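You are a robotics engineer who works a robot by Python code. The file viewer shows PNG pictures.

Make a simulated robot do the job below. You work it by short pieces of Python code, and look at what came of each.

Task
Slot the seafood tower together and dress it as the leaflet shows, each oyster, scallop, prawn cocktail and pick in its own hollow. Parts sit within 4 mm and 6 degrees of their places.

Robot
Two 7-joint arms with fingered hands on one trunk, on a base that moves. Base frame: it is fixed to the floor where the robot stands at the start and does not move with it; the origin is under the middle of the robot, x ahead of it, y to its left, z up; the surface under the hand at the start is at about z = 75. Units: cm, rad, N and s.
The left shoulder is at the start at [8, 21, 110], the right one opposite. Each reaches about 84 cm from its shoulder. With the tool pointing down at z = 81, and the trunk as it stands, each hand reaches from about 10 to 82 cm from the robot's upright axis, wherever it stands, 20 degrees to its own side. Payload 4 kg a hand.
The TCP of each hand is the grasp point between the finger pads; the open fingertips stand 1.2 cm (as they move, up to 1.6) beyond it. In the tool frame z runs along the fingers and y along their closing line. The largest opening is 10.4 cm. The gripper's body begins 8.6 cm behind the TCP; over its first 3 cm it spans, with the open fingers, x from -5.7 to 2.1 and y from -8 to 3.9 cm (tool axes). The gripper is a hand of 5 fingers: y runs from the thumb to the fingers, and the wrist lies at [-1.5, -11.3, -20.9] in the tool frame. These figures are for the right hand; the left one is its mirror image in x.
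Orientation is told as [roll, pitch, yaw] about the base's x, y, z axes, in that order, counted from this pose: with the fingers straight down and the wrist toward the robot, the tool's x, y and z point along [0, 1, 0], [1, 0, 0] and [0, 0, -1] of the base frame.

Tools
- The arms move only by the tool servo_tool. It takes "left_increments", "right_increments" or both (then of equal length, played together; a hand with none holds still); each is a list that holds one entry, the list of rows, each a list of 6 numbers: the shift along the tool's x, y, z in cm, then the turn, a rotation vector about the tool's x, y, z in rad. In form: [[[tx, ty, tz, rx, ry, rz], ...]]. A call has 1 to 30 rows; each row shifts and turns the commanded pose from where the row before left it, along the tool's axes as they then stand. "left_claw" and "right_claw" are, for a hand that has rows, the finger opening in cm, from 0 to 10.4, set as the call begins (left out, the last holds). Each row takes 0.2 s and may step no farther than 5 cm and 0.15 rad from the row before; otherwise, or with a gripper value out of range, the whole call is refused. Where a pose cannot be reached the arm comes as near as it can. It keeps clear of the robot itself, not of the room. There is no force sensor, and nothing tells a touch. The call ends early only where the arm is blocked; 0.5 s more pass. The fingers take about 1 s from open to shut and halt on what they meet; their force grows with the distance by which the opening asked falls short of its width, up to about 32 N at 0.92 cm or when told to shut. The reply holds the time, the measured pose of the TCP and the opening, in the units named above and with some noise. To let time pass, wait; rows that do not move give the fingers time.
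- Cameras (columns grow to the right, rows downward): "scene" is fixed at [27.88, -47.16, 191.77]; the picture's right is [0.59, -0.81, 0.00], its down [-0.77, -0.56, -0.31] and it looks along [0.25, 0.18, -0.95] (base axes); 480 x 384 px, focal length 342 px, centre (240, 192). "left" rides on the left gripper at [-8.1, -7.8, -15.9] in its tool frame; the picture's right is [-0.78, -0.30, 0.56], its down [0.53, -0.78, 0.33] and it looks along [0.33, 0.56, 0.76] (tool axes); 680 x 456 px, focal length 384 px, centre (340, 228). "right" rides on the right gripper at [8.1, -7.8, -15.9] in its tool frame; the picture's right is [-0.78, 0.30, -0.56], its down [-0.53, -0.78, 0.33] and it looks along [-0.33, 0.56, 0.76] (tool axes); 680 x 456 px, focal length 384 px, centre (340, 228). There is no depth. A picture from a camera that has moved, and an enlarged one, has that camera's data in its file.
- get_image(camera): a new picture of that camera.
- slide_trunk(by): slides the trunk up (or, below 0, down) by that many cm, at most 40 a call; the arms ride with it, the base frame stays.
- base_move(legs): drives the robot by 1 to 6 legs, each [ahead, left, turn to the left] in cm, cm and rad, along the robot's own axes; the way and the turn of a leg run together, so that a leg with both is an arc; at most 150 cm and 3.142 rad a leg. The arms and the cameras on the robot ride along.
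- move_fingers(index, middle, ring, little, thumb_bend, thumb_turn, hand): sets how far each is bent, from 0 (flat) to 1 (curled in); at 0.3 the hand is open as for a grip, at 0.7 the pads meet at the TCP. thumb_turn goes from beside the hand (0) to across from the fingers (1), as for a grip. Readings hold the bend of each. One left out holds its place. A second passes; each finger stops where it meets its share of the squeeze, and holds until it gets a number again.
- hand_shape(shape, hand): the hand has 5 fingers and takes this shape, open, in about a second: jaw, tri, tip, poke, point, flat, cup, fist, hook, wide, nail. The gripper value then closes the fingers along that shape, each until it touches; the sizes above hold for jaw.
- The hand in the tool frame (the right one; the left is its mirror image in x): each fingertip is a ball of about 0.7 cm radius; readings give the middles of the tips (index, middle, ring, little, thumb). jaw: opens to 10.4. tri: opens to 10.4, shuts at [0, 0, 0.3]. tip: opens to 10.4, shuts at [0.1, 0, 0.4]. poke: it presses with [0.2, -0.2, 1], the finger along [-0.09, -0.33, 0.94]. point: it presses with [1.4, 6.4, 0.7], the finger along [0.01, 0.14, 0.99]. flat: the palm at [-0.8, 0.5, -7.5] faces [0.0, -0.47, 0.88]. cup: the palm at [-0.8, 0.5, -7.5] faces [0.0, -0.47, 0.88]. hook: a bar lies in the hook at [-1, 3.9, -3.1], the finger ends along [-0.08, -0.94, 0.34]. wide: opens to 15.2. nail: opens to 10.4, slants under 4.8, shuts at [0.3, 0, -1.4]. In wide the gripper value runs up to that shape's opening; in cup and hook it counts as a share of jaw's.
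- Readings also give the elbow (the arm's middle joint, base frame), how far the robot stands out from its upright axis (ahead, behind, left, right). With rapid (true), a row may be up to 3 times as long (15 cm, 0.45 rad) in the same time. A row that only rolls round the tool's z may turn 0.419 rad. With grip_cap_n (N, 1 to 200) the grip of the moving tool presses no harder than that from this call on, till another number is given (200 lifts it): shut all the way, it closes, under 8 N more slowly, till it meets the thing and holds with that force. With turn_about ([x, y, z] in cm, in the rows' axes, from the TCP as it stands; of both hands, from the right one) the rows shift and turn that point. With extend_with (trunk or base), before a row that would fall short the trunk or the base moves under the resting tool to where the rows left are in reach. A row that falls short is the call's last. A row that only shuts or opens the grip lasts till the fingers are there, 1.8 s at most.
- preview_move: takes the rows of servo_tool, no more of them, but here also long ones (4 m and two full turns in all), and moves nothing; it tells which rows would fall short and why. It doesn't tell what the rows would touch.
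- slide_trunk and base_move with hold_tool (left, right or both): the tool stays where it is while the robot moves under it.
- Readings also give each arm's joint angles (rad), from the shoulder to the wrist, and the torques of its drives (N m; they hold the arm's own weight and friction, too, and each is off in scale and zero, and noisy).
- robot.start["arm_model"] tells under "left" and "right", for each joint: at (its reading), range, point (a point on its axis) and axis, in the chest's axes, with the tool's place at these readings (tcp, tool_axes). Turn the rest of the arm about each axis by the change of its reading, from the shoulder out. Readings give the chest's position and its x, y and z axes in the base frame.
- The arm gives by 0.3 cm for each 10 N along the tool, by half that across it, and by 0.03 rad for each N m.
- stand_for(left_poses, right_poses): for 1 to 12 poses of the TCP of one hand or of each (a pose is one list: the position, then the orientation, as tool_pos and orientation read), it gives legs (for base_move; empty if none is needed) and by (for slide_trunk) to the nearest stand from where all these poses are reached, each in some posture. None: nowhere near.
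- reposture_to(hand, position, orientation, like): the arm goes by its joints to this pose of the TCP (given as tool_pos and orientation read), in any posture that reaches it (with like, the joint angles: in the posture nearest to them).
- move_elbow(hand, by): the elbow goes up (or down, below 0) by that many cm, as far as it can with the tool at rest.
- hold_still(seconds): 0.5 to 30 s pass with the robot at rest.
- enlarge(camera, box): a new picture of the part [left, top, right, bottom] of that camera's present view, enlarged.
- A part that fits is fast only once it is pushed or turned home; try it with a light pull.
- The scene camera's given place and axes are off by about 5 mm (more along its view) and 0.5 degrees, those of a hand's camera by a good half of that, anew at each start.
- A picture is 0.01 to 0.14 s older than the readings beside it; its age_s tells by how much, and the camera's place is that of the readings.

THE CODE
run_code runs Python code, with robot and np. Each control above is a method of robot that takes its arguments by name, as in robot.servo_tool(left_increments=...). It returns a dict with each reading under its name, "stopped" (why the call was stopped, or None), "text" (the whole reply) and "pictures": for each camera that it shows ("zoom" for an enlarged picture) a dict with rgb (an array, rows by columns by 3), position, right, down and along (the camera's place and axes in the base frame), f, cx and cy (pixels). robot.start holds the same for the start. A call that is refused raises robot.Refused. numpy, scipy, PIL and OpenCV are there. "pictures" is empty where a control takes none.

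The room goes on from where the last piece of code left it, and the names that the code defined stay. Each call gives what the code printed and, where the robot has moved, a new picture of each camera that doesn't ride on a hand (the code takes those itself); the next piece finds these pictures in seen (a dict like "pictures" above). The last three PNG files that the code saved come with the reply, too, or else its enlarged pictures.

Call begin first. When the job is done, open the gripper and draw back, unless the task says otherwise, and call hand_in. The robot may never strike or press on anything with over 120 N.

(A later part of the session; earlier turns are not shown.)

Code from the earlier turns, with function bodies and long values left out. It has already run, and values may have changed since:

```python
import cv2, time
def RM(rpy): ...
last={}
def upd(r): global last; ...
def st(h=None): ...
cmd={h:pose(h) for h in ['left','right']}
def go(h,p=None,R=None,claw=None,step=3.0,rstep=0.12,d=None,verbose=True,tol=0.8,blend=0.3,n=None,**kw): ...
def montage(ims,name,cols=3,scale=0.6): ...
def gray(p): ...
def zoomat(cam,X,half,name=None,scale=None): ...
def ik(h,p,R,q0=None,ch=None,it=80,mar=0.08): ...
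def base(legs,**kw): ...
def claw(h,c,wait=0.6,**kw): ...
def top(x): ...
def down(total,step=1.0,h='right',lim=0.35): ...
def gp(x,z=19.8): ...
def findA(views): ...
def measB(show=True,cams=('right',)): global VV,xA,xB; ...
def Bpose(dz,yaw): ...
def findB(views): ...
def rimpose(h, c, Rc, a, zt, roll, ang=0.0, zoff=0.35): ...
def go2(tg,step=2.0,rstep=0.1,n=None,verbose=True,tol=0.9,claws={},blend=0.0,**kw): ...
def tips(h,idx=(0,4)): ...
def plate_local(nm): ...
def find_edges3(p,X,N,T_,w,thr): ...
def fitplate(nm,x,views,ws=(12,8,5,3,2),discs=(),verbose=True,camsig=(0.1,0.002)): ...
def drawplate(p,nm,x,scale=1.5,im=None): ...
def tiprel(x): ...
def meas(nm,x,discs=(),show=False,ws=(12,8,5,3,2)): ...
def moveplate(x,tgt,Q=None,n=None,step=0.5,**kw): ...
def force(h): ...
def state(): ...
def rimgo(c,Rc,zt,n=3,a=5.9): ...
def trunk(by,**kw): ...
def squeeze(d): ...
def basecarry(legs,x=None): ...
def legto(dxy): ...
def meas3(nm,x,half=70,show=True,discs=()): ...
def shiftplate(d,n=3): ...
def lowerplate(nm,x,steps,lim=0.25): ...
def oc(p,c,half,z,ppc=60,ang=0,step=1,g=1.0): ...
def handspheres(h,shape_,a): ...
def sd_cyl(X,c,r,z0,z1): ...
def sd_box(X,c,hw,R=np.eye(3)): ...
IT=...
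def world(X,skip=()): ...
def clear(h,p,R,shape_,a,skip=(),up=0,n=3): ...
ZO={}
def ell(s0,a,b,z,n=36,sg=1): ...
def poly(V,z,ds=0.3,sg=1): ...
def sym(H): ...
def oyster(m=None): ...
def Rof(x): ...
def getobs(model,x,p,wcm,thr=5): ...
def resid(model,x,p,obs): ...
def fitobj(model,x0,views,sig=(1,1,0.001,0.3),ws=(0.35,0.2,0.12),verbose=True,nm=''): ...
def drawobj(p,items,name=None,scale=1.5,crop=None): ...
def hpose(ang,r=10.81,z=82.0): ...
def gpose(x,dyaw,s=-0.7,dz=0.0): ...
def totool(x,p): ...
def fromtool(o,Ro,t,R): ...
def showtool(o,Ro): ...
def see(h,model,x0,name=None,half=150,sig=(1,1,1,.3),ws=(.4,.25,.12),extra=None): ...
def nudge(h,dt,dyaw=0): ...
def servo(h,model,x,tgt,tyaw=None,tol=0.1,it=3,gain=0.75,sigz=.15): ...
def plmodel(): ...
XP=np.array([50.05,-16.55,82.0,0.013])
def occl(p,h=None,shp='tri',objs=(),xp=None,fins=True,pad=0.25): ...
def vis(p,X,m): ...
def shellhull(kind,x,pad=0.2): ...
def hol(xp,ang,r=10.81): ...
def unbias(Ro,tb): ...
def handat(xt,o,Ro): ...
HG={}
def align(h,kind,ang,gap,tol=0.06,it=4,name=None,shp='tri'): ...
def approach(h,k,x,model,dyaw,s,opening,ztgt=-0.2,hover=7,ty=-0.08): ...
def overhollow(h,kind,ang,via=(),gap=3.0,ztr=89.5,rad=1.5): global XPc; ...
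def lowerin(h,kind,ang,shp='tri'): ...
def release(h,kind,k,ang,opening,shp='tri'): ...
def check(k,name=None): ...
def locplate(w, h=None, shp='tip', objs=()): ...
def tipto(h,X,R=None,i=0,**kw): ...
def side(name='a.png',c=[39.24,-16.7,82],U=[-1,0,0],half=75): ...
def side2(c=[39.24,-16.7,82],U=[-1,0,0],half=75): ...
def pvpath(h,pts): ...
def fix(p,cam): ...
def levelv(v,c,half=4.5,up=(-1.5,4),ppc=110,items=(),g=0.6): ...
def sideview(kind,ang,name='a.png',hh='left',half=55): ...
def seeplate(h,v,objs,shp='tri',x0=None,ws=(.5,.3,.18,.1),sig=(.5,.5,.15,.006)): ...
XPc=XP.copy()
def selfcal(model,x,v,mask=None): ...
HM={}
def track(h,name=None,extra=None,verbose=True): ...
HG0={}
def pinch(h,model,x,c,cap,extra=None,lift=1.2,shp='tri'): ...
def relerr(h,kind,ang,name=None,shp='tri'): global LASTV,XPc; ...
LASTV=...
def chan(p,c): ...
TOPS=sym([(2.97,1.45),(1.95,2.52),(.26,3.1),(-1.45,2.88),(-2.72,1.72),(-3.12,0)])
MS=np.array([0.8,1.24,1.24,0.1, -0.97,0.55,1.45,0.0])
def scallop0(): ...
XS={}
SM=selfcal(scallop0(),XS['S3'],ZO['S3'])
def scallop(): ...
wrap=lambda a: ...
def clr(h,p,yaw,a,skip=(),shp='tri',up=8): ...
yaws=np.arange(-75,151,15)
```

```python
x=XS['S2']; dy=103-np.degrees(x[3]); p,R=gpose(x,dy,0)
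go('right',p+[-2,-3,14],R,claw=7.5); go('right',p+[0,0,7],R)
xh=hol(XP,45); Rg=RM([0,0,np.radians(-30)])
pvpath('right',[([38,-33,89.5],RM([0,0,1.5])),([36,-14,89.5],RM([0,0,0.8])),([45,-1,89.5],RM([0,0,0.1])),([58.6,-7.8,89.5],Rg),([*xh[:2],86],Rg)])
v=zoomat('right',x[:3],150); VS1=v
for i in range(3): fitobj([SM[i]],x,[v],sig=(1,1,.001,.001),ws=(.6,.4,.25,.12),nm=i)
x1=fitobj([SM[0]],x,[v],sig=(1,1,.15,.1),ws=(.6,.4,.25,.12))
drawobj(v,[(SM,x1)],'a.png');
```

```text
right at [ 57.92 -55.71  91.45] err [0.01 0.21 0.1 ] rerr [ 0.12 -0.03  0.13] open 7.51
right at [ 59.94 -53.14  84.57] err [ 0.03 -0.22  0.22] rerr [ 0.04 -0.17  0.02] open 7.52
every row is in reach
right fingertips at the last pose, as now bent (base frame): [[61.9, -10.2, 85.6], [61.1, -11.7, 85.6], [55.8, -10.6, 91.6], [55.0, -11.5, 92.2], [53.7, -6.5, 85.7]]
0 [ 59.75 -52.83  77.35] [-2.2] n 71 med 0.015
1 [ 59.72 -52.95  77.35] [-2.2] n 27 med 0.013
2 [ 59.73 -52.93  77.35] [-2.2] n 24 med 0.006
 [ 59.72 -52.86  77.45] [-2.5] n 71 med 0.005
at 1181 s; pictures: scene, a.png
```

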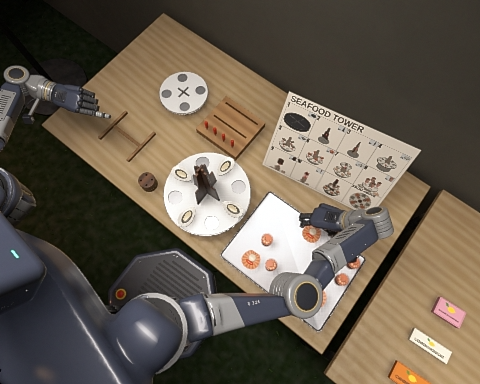

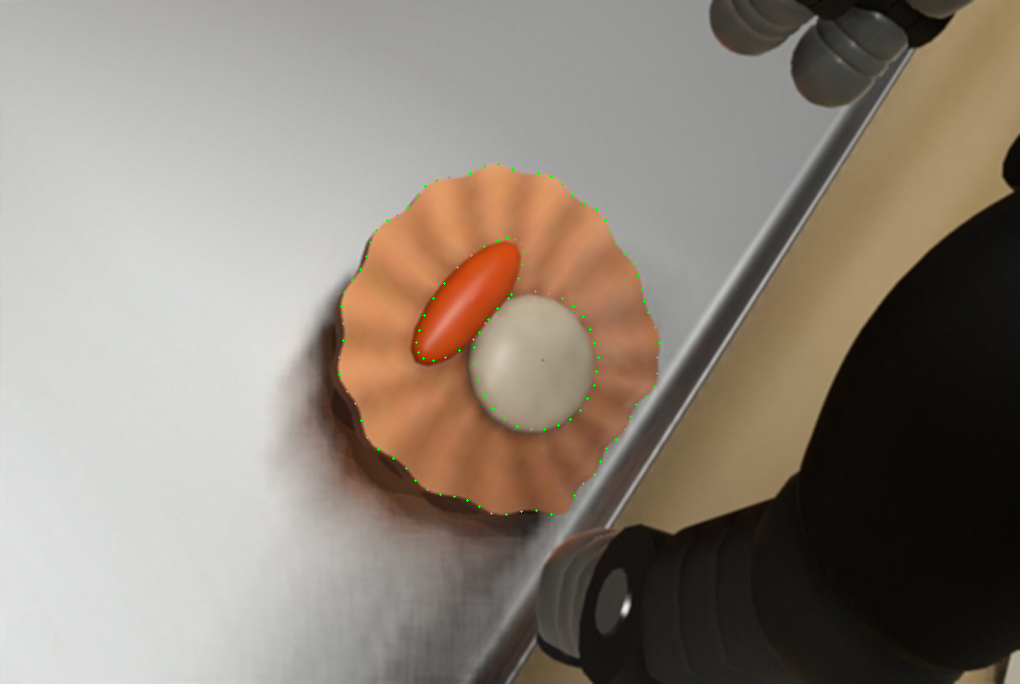

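```python
SM=[SM[0],(SM[1][0]+[0,0,-0.22],SM[1][1],'o'),(SM[2][0]+[0,0,-0.18],SM[2][1],'r')]
x1=fitobj(SM,x1,[v],sig=(1,1,.15,.1))
def vismodel(h,model,x,v,shp='tri'):
    m=occl(v,h,shp,fins=False,pad=0.1); out=[]
    for X,N,c in model:
        ok=vis(v,X@Rof(x).T+x[:3],m); out.append((X[ok],N[ok],c))
    return out
def see(h,model,x0,name=None,half=150,sig=(1,1,1,.3),ws=(.4,.25,.12),extra=None):
    v=zoomat(h,x0[:3],half); model=vismodel(h,model,x0,v,last[h+'_shape']); x=fitobj(model,x0,[v],sig=sig,ws=ws,nm='see')
    o,Ro=totool(x,v); showtool(o,Ro)
    if name: drawobj(v,[(model,x)]+([(extra,x)] if extra else []),name)
    return v,x,o,Ro
def pinch(h,model,x,c,cap,extra=None,lift=1.2,shp='tri'):
    v,x,o,Ro=see(h,model,x[:4],None,sig=(1,1,.1,.3))
    M=selfcal(vismodel(h,model,x,v,shp),x,v); HG[h]=HG0[h]=(o,Ro); drawobj(v,[(M,x)],'c.png')
    claw(h,c,1.5,grip_cap_n=cap); v=zoomat(h,x[:3],150); HM[h]=vismodel(h,M,fromtool(o,Ro,*v['tcp']),v,shp); track(h,'b.png',extra)
    trunk(lift); track(h)
    upd(robot.hold_still(seconds=1.5)); return track(h,'a.png',extra)
v,x,o,Ro=approach('right','S2',XS['S2'],SM,dy,0,7.5,ztgt=-0.12)
x=pinch('right',SM,x,5.15,12)
```

```text
[ 59.73 -52.88  77.47] [-2.5] n 122 med 0.013
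right at [ 59.96 -52.85  84.48] err [0.05 0.07 0.13] rerr [ 0.12 -0.03  0.02] open 7.52
see [ 59.79 -52.68  77.45] [-2.5] n 122 med 0.012
  in tool [0.13 0.19 7.03] yaw -105.5 tilt 0.1 0.1
right at [ 59.63 -52.55  79.84] err [-0.09  0.14  0.04] rerr [ 0.15 -0.14  0.28] open 7.52
see [ 59.78 -52.8   77.48] [-2.9] n 104 med 0.014
  in tool [-0.08 -0.28  2.36] yaw -106.0 tilt 0.2 0.1
right at [ 59.62 -52.7   79.94] err [-0.2   0.13  0.14] rerr [ 0.    0.   -0.29] open 7.52
see [ 59.7  -52.77  77.56] [-2.9] n 91 med 0.016
  in tool [-0.07 -0.13  0.04] yaw -105.2 tilt 0.2 -0.2
see [ 59.78 -52.9   77.64] [-2.8] n 92 med 0.016
  in tool [-0.04 -0.15 -0.13] yaw -105.3 tilt 0.1 -0.2
see [ 59.78 -52.91  77.65] [-2.8] n 89 med 0.016
  in tool [-0.04 -0.15 -0.14] yaw -105.3 tilt 0.1 -0.2
right open 5.35 [0.48, 0.49, 1.0, 1.0, 0.5, 1.0] [[0.9, 3.5, 0.36], [-0.93, 3.48, 0.31], [-2.52, -0.35, -6.44], [-3.67, -0.46, -6.98], [-0.01, -3.46, 0.3]]
  track [-0.09  0.12 -0.17] moved [-0.05  0.27 -0.03] turn [-0.1  0.6  1.4] n 76 med 0.002 open 5.35
  track [-0.09  0.12 -0.16] moved [-0.05  0.27 -0.02] turn [-0.1  1.6  1.5] n 76 med 0.003 open 5.35
  track [-0.09  0.12 -0.16] moved [-0.05  0.27 -0.01] turn [-0.1  1.5  1.6] n 76 med 0.003 open 5.35
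at 1199 s; pictures: scene, c.png, b.png, a.png
```

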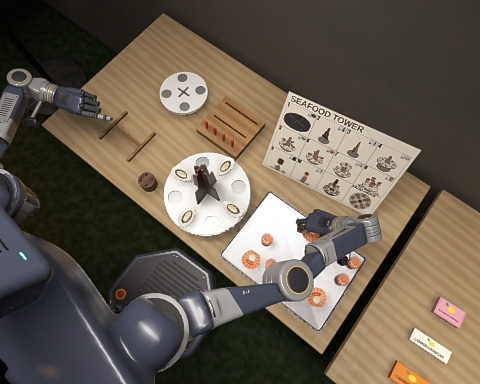

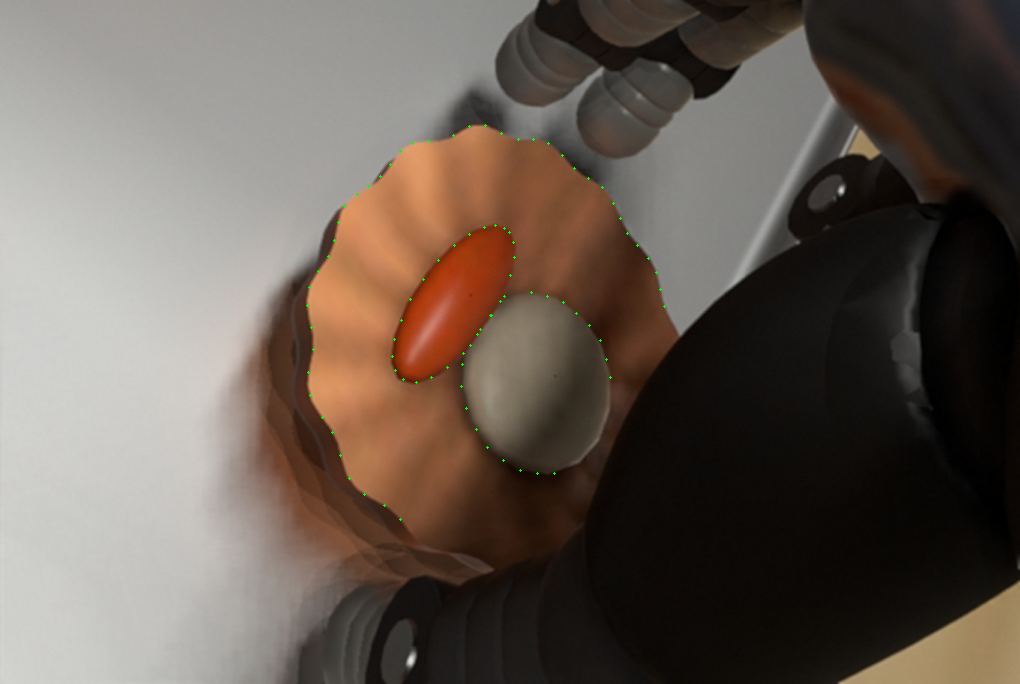

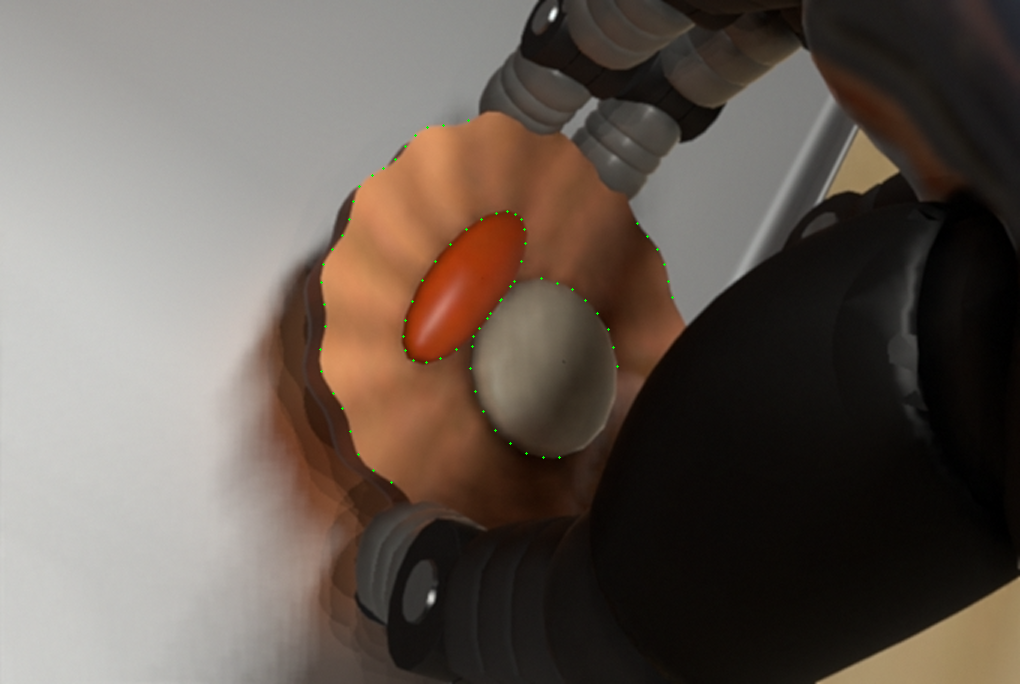

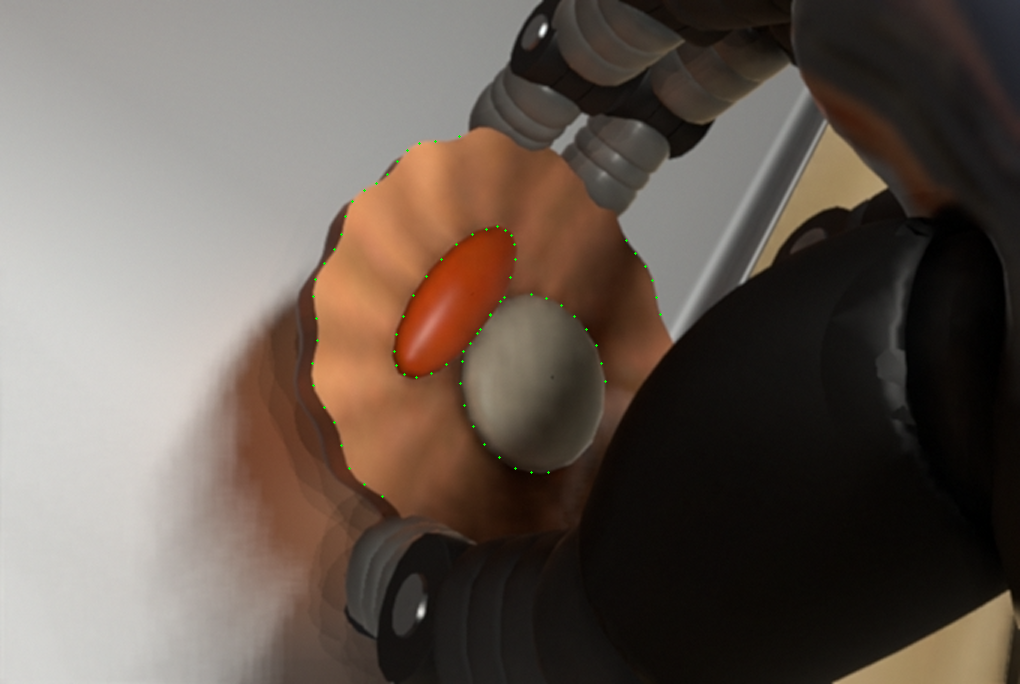

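```python
def rayb(h):
    x=track(h); v=zoomat(h,x[:3],150)
    y=fitobj(vismodel(h,[SM[0]],x,v),x,[v],sig=(1,1,.5,.1,.003,.003),nm='outline'); print((y-x).round(3)); return x[2]-y[2]
RAYB=rayb('right')
def overhollow(h,kind,ang,via=(),gap=3.0,ztr=89.5,rad=1.5):
    global XPc
    o,Ro=HG[h]; xt=hol(XP,ang)+[0,0,2.04+gap,0]; p,R=handat(xt,o,Ro)
    pr=p+rad*np.r_[np.cos(np.radians(ang)),np.sin(np.radians(ang)),0]
    go(h,[*cmd[h][0][:2],ztr],verbose=False)
    for q,yaw in via: go(h,[*q,ztr],RM([0,0,np.radians(yaw)]),step=2.5,verbose=False)
    go(h,[*pr[:2],ztr],R,step=2.5,verbose=False)
    go(h,p+(pr-p)*0.15,R); XPc=XP.copy()
trunk(2.5)
for q,y in [((38,-33),86),((36,-14),46),((45,-1),6),((54,-3),-22)]: print(clr('right',[*q,89.5],y,3.5,up=0))
overhollow('right','S',45,via=[((38,-33),86),((36,-14),46),((45,-1),6),((54,-3),-22)])
d=align('right','S',45,3,tol=0.12,it=2,name='b.png')
trunk(-(d[2]-0.5))
d,dy,tl,arm=relerr('right','S',45,'c.png')
vl=sideview('S',45)
```

```text
track [-0.09  0.12 -0.16] moved [-0.05  0.27 -0.02] turn [-0.1  1.6  1.6] n 76 med 0.003 open 5.35
outline [ 59.69 -52.39  78.61] [-4.1 -0.1  1.5] n 32 med 0.004
[ 0.02  0.1  -0.13  0.   -0.    0.  ]
(6.79, 'big')
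(4.71, 'fins')
(5.1, 'O4')
(5.09, 'O4')
right at [57.6  -8.26 86.87] err [-0.08  0.26 -0.01] rerr [-0.09 -0.08  0.09] open 5.36
  track [-0.13  0.13 -0.13] moved [-0.09  0.28  0.01] turn [0.7 0.8 1.9] n 72 med 0.006 open 5.36
plate 30 [ 49.99 -16.53  82.02] [0.6] n 30 med 0.005
  foot-hollow [0.09 0.27 2.82] yaw -0.1 tilt -0.4 1.0
  track [-0.13  0.13 -0.14] moved [-0.09  0.28  0.01] turn [0.7 0.8 1.9] n 70 med 0.006 open 5.36
plate 32 [ 50.12 -16.62  82.04] [0.6] n 32 med 0.008
  foot-hollow [0.06 0.03 2.72] yaw -0.1 tilt -0.4 1.0
  track [-0.12  0.12 -0.15] moved [-0.09  0.27 -0.  ] turn [0.3 1.1 1.9] n 73 med 0.005 open 5.36
plate 17 [ 49.96 -16.59  82.05] [0.6] n 16 med 0.007
  foot-hollow [0.03 0.01 0.62] yaw -0.2 tilt -0.3 0.4
plate 136 [ 50.07 -16.44  82.13] [0.6] n 130 med 0.034
at 1225 s; pictures: scene, b.png, c.png, a.png
```

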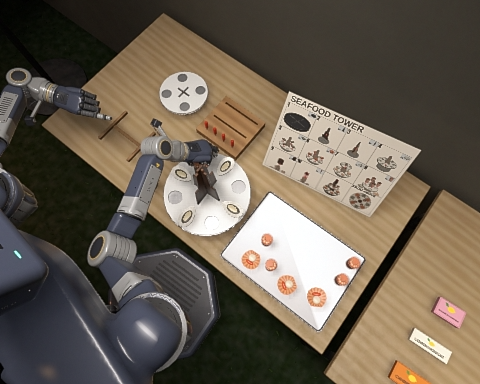

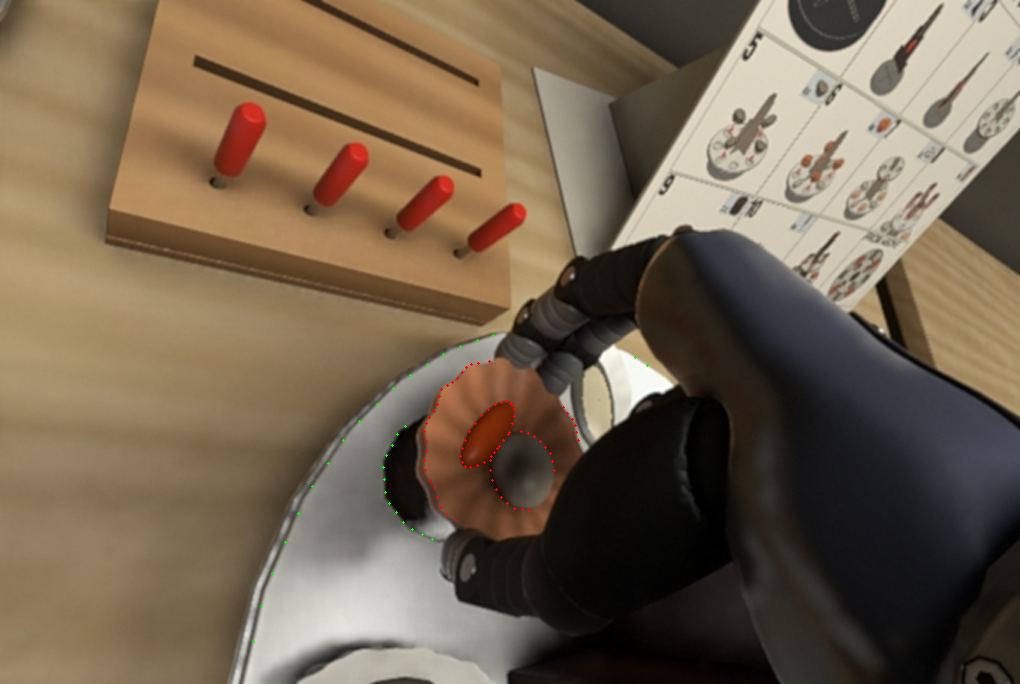

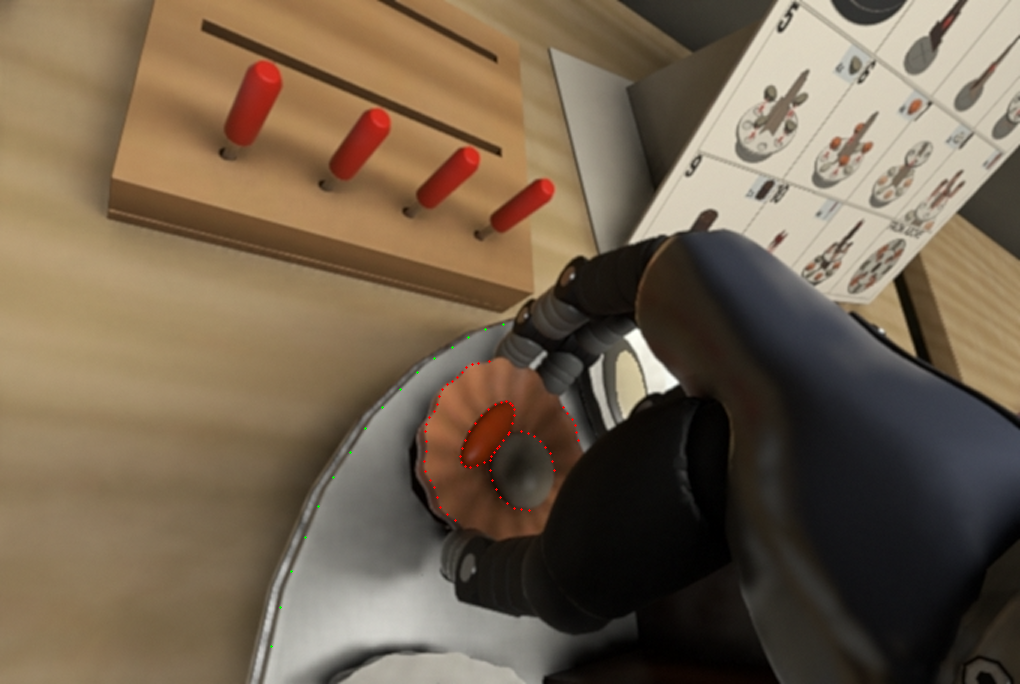

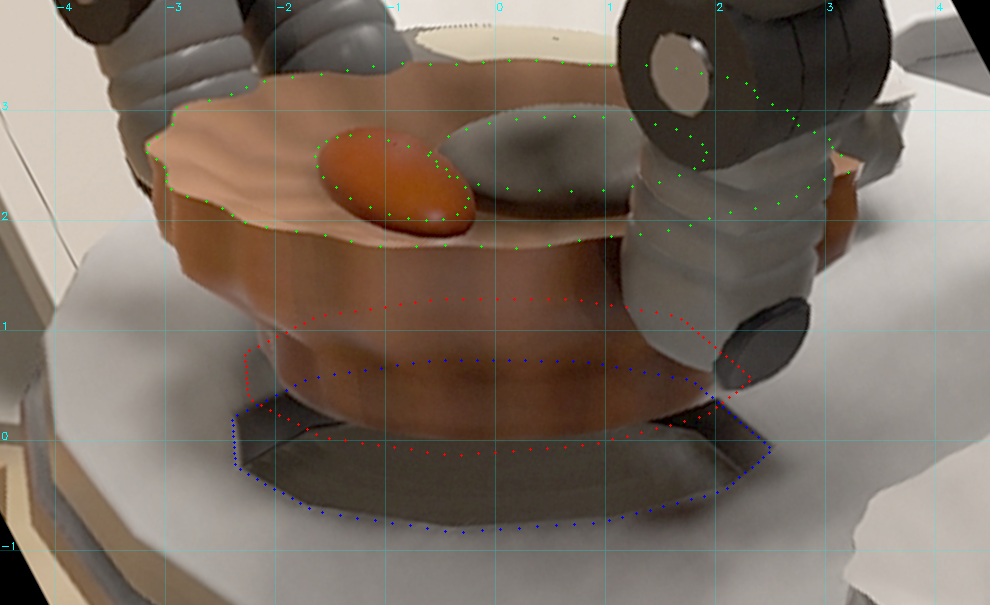

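```python
def seat(h,kind,ang,d,opening,sv=True):
    trunk(-(d[2]+0.1)); d,dy,tl,arm=relerr(h,kind,ang)
    trunk(-0.42); d,dy,tl,arm=relerr(h,kind,ang,'c.png')
    if sv: sideview(kind,ang,'a.png')
    if d[2]<-0.3:
        claw(h,opening,0.8); d,dy,tl,arm=relerr(h,kind,ang)
        if sv:
            global LASTV
            LASTV=np.r_[hol(XP,ang)+[0,0,1.39,0],0,0]; sideview(kind,ang,'b.png')
    else: print('NOT IN')
    return d
d=seat('right','S',45,d,7.0)
```

```text
track [-0.13  0.12 -0.14] moved [-0.09  0.27 -0.  ] turn [0.3 1.2 1.9] n 75 med 0.005 open 5.36
plate 15 [ 50.01 -16.55  82.04] [0.6] n 15 med 0.003
  foot-hollow [ 0.08 -0.01 -0.15] yaw -0.2 tilt -0.2 0.4
  track [-0.13  0.12 -0.13] moved [-0.09  0.27  0.01] turn [0.3 1.2 1.9] n 74 med 0.005 open 5.36
plate 15 [ 50.03 -16.45  82.04] [0.6] n 15 med 0.005
  foot-hollow [ 0.02  0.01 -0.51] yaw -0.2 tilt -0.2 0.4
plate 111 [ 50.08 -16.44  82.06] [0.7] n 108 med 0.02
right open 6.99 [0.43, 0.43, 0.95, 0.96, 0.43, 0.99] [[0.87, 4.17, 0.51], [-0.89, 4.17, 0.37], [-2.47, -0.71, -5.64], [-3.7, -0.97, -6.18], [0.03, -4.26, 0.3]]
  track [-0.13  0.12 -0.08] moved [-0.09  0.27  0.06] turn [0.5 1.4 2.1] n 76 med 0.006 open 6.99
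plate 14 [ 50.03 -16.45  82.04] [0.6] n 14 med 0.005
  foot-hollow [ 0.02  0.01 -0.57] yaw -0.5 tilt 0.1 0.5
plate 110 [ 50.01 -16.53  81.96] [0.6] n 106 med 0.022
at 1237 s; pictures: scene, c.png, a.png, b.png
```

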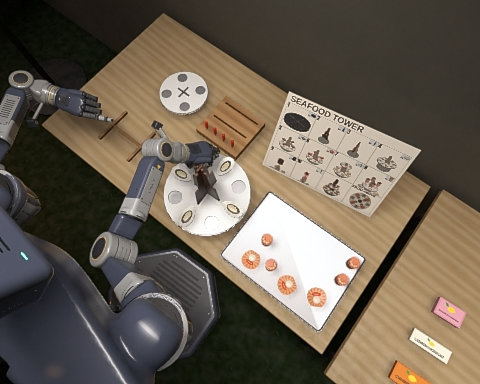

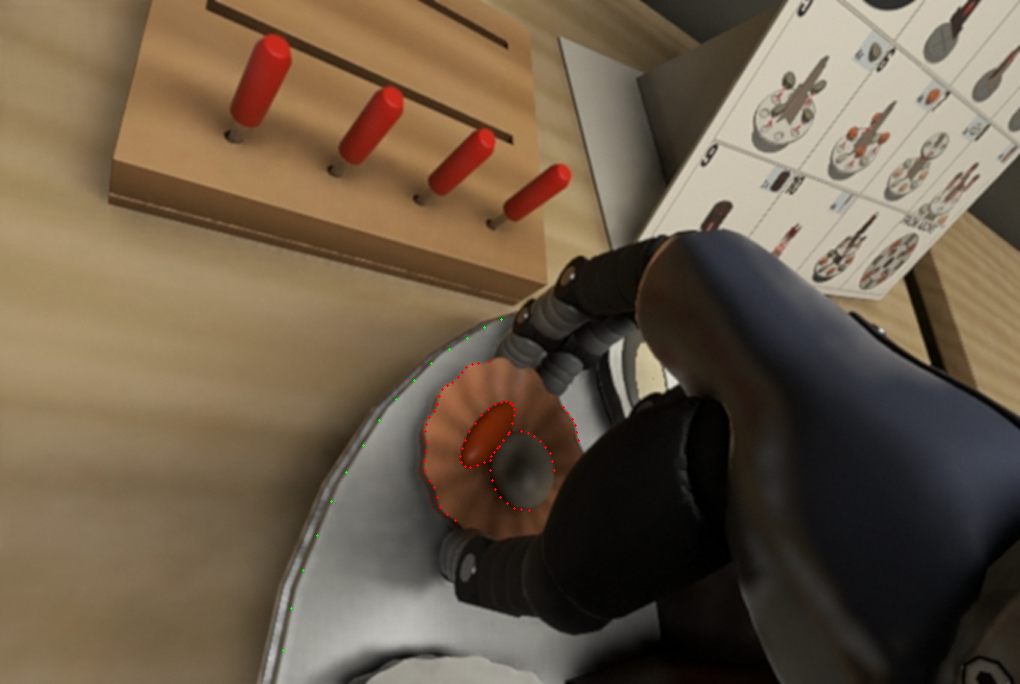

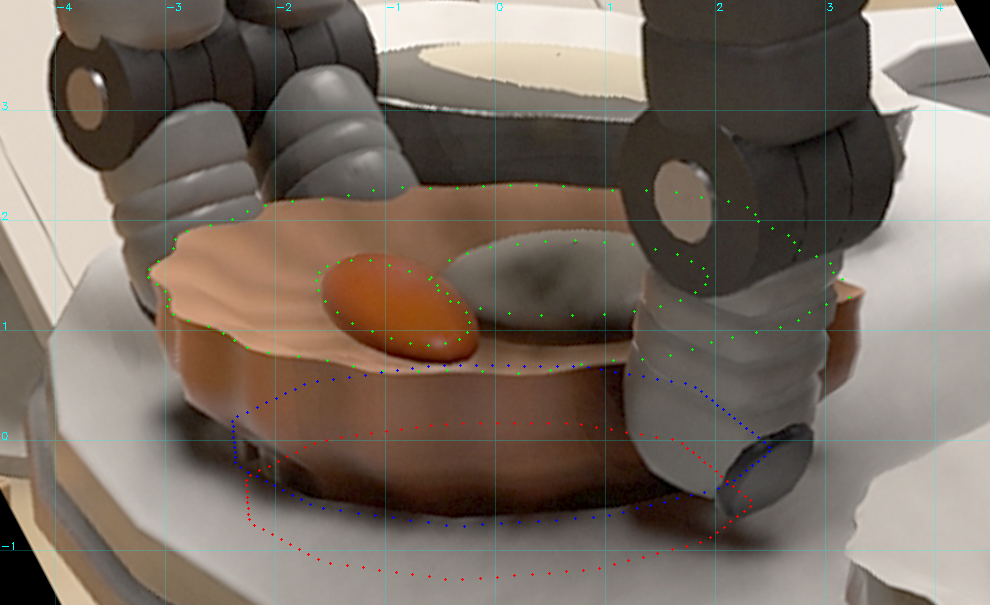

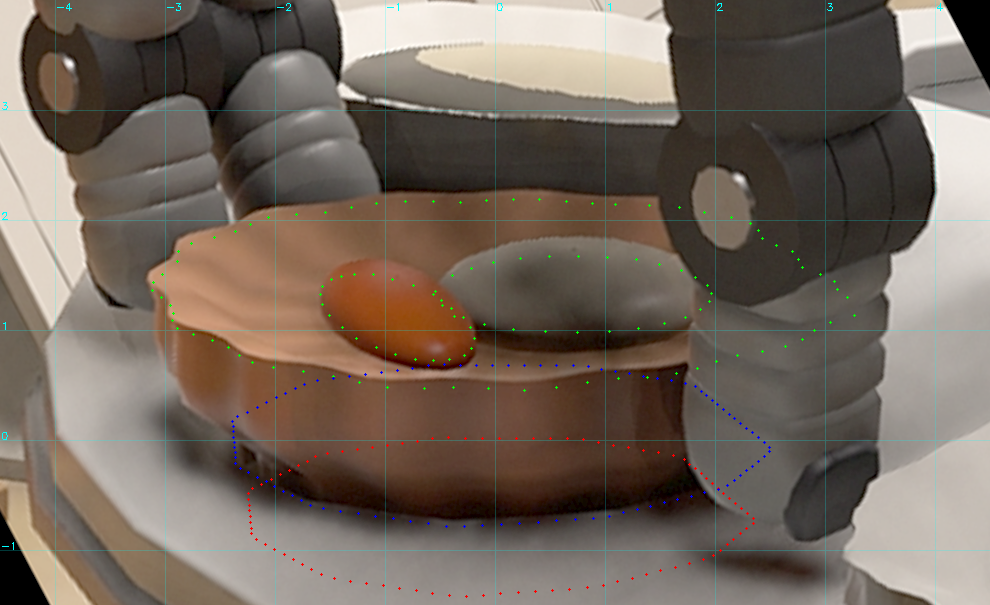

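```python
def route(h,via,z):
    for q,yaw in via: go(h,[*q,z],RM([0,0,np.radians(yaw)]),step=3,verbose=False)
release('right','S','S2',45,7.0)
route('right',[((54,-3),-22),((45,-1),6),((36,-14),46),((38,-33),40),((42,-52),0)],91.5)
check('S2','c.png')
print([(y,clr('right',[*XS['S3'][:2],77.2],y,4.45,('S3','table'))) for y in (-35,-30,-25,-20)])
x=XS['S3']; dy=-25-np.degrees(x[3]); p,R=gpose(x,dy,0); xh=hol(XP,135); Rg=RM([0,0,np.radians(-33)])
st('right')
pvpath('right',[(p+[0,0,7],R),(p+[0,0,3],R),([38,-33,89.5],RM([0,0,0.3])),([36,-14,89.5],RM([0,0,0.2])),([41,-7.8,89.5],Rg),([*xh[:2],86],Rg)])
```

```text
right open 6.99 [0.43, 0.43, 0.95, 0.96, 0.43, 0.99] [[0.87, 4.17, 0.51], [-0.89, 4.17, 0.37], [-2.47, -0.71, -5.64], [-3.7, -0.97, -6.18], [0.03, -4.26, 0.3]]
S2 off [0.08 0.02] yaw -0.9
[(-35, (1.07, 'tray')), (-30, (0.89, 'tray')), (-25, (0.73, 'tray')), (-20, (0.61, 'tray'))]
right pos [42.15, -51.87, 91.62] rpy [0.0, 0.0, 0.0] open 7.0 q [0.984, 0.024, -0.185, 2.112, 0.445, -1.639, -0.639] elb [13.29, -36.81, 94.8]
every row is in reach
right fingertips at the last pose, as now bent (base frame): [[46.4, -10.5, 85.6], [45.4, -12.0, 85.6], [40.4, -10.7, 91.6], [39.6, -11.6, 92.2], [38.7, -6.6, 85.7]]
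at 1254 s; pictures: scene, c.png
```

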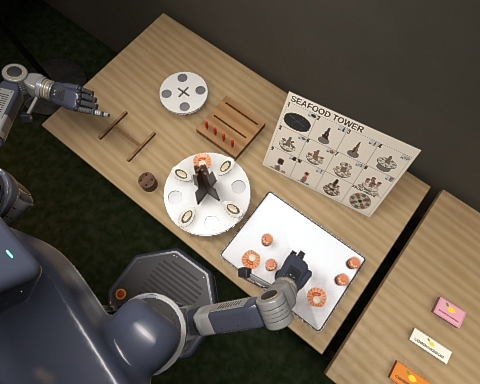

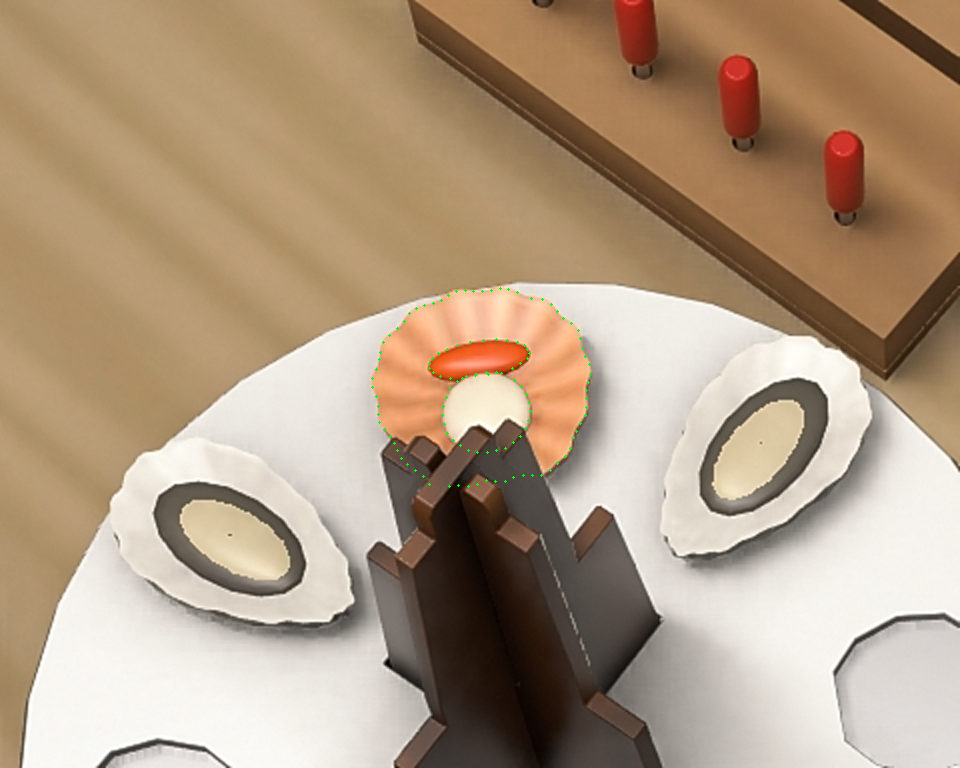

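```python
base([[-8,0,0]])
go('right',p+[0,0,12],R,claw=7.5); st('right')
v,x,o,Ro=approach('right','S3',XS['S3'],SM,dy,0,7.5,ztgt=-0.25)
x=pinch('right',SM,x,5.15,12)
RAYB=rayb('right')
```

```text
base [-1.56, -16.64, 0.018] [-1.5, -16.52, 124.75]
right at [ 41.18 -55.33  89.38] err [0.13 0.01 0.03] rerr [ 0.   -0.13  0.02] open 7.44
right pos [41.18, -55.33, 89.38] rpy [0.001, -0.002, -0.436] open 7.44 q [0.831, 0.134, -0.279, 1.918, 0.094, -1.401, -0.075] elb [7.58, -39.52, 94.77]
right at [ 40.88 -55.43  84.2 ] err [-0.17 -0.09 -0.15] rerr [ 0.   -0.13  0.02] open 7.44
see [ 41.04 -55.3   77.4 ] [-36.9] n 122 med 0.009
  in tool [0.17 0.08 6.8 ] yaw -11.9 tilt -0.1 0.1
right at [ 41.22 -55.73  79.85] err [ 0.01 -0.45 -0.  ] rerr [ 0.   -0.09  0.2 ] open 7.44
see [ 41.06 -55.38  77.42] [-36.9] n 111 med 0.009
  in tool [ 0.25 -0.3   2.43] yaw -11.9 tilt -0.1 0.1
right at [ 41.09 -55.36  79.89] err [-0.05 -0.34  0.04] rerr [0.18 0.02 0.32] open 7.44
see [ 40.95 -55.27  77.51] [-36.9] n 99 med 0.012
  in tool [-0.1  -0.15 -0.13] yaw -11.9 tilt -0.1 0.1
see [ 41.09 -55.31  77.54] [-36.8] n 96 med 0.012
  in tool [-0.11 -0.12 -0.27] yaw -11.9 tilt -0.1 0.0
see [ 41.09 -55.31  77.54] [-36.8] n 98 med 0.011
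  in tool [-0.11 -0.12 -0.27] yaw -11.9 tilt -0.1 0.0
right open 5.34 [0.49, 0.51, 1.0, 1.0, 0.49, 1.0] [[0.89, 3.41, 0.44], [-0.85, 3.22, 0.39], [-2.55, -0.39, -6.5], [-3.68, -0.6, -6.97], [-0.02, -3.62, 0.27]]
  track [-0.12  0.01 -0.32] moved [-0.01  0.13 -0.04] turn [ 0.2 -0.7  0.7] n 78 med 0.002 open 5.34
  track [-0.12  0.01 -0.32] moved [-0.01  0.13 -0.04] turn [ 0.2 -1.   0.8] n 78 med 0.002 open 5.34
  track [-0.16  0.03 -0.31] moved [-0.04  0.15 -0.04] turn [0.6 0.5 0.2] n 78 med 0.002 open 5.31
  track [-0.14  0.02 -0.3 ] moved [-0.03  0.14 -0.02] turn [-0.   0.7  0.7] n 78 med 0.002 open 5.31
outline [ 41.15 -55.45  78.73] [-37.9   0.6  -0.3] n 28 med 0.011
[ 0.01 -0.04 -0.05 -0.01  0.   -0.  ]
at 1279 s; pictures: scene, c.png, b.png, a.png
```

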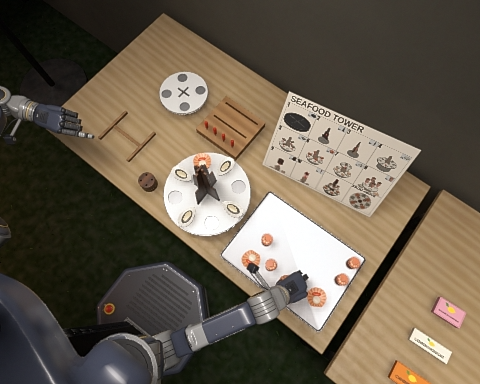

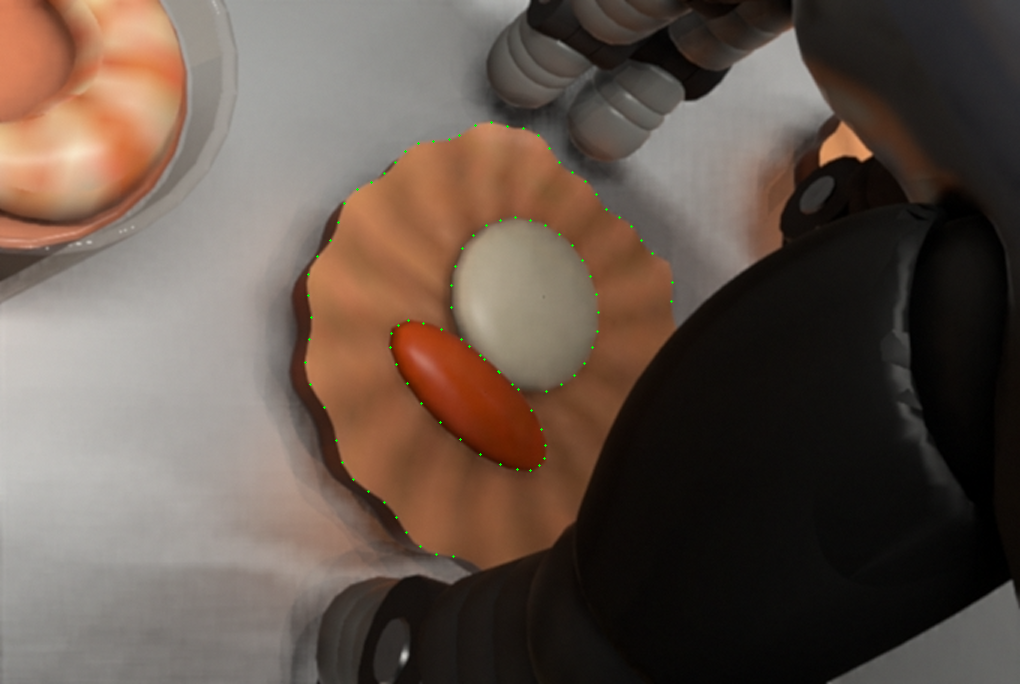

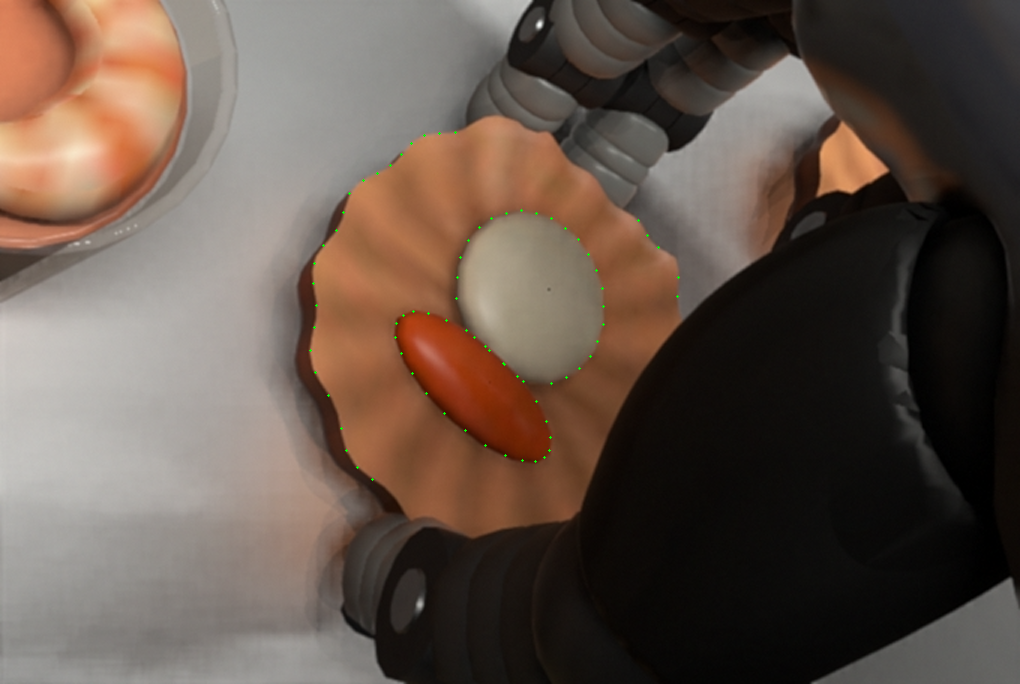

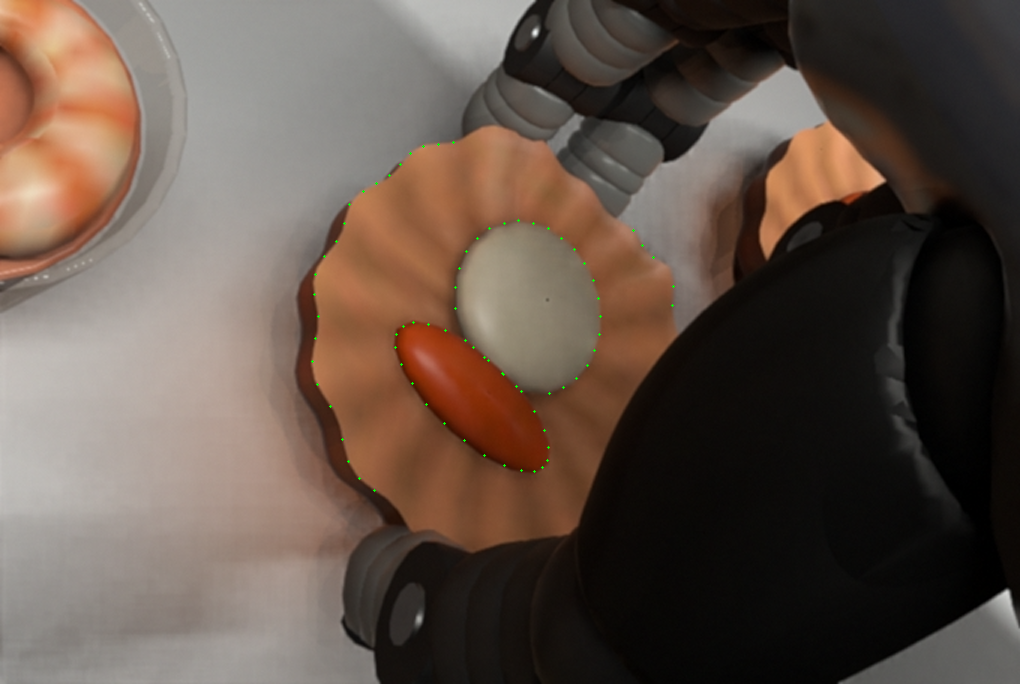

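```python
via=[((38,-33),0),((35.5,-16),0),((39,-8.5),-20)]
for q,y in via: print(clr('right',[*q,89.5],y,3.5,up=0))
trunk(2.5)
overhollow('right','S',135,via=via)
d=align('right','S',135,3,tol=0.1,it=3,name='b.png')
trunk(-(d[2]-0.5))
d,dy,tl,arm=relerr('right','S',135,'c.png')
vl=sideview('S',135)
```

```text
(7.05, 'big')
(3.92, 'fins')
(4.54, 'fins')
right at [42.26 -8.87 86.74] err [ 0.05 -0.15 -0.  ] rerr [0.08 0.13 0.  ] open 5.34
  track [-0.17  0.02 -0.3 ] moved [-0.06  0.15 -0.02] turn [-0.1  1.3  1. ] n 78 med 0.004 open 5.34
plate 53 [ 50.01 -16.64  81.99] [0.7] n 53 med 0.011
  foot-hollow [-0.06  0.05  2.96] yaw -0.4 tilt 0.4 -0.3
  track [-0.17  0.03 -0.3 ] moved [-0.06  0.15 -0.02] turn [-0.1  1.2  1. ] n 78 med 0.005 open 5.34
plate 36 [ 50.11 -16.59  82.07] [0.6] n 36 med 0.007
  foot-hollow [-0.05  0.01  0.48] yaw -0.2 tilt 0.5 -0.3
plate 94 [ 49.86 -16.63  82.02] [0.6] n 86 med 0.031
at 1296 s; pictures: scene, b.png, c.png, a.png
```

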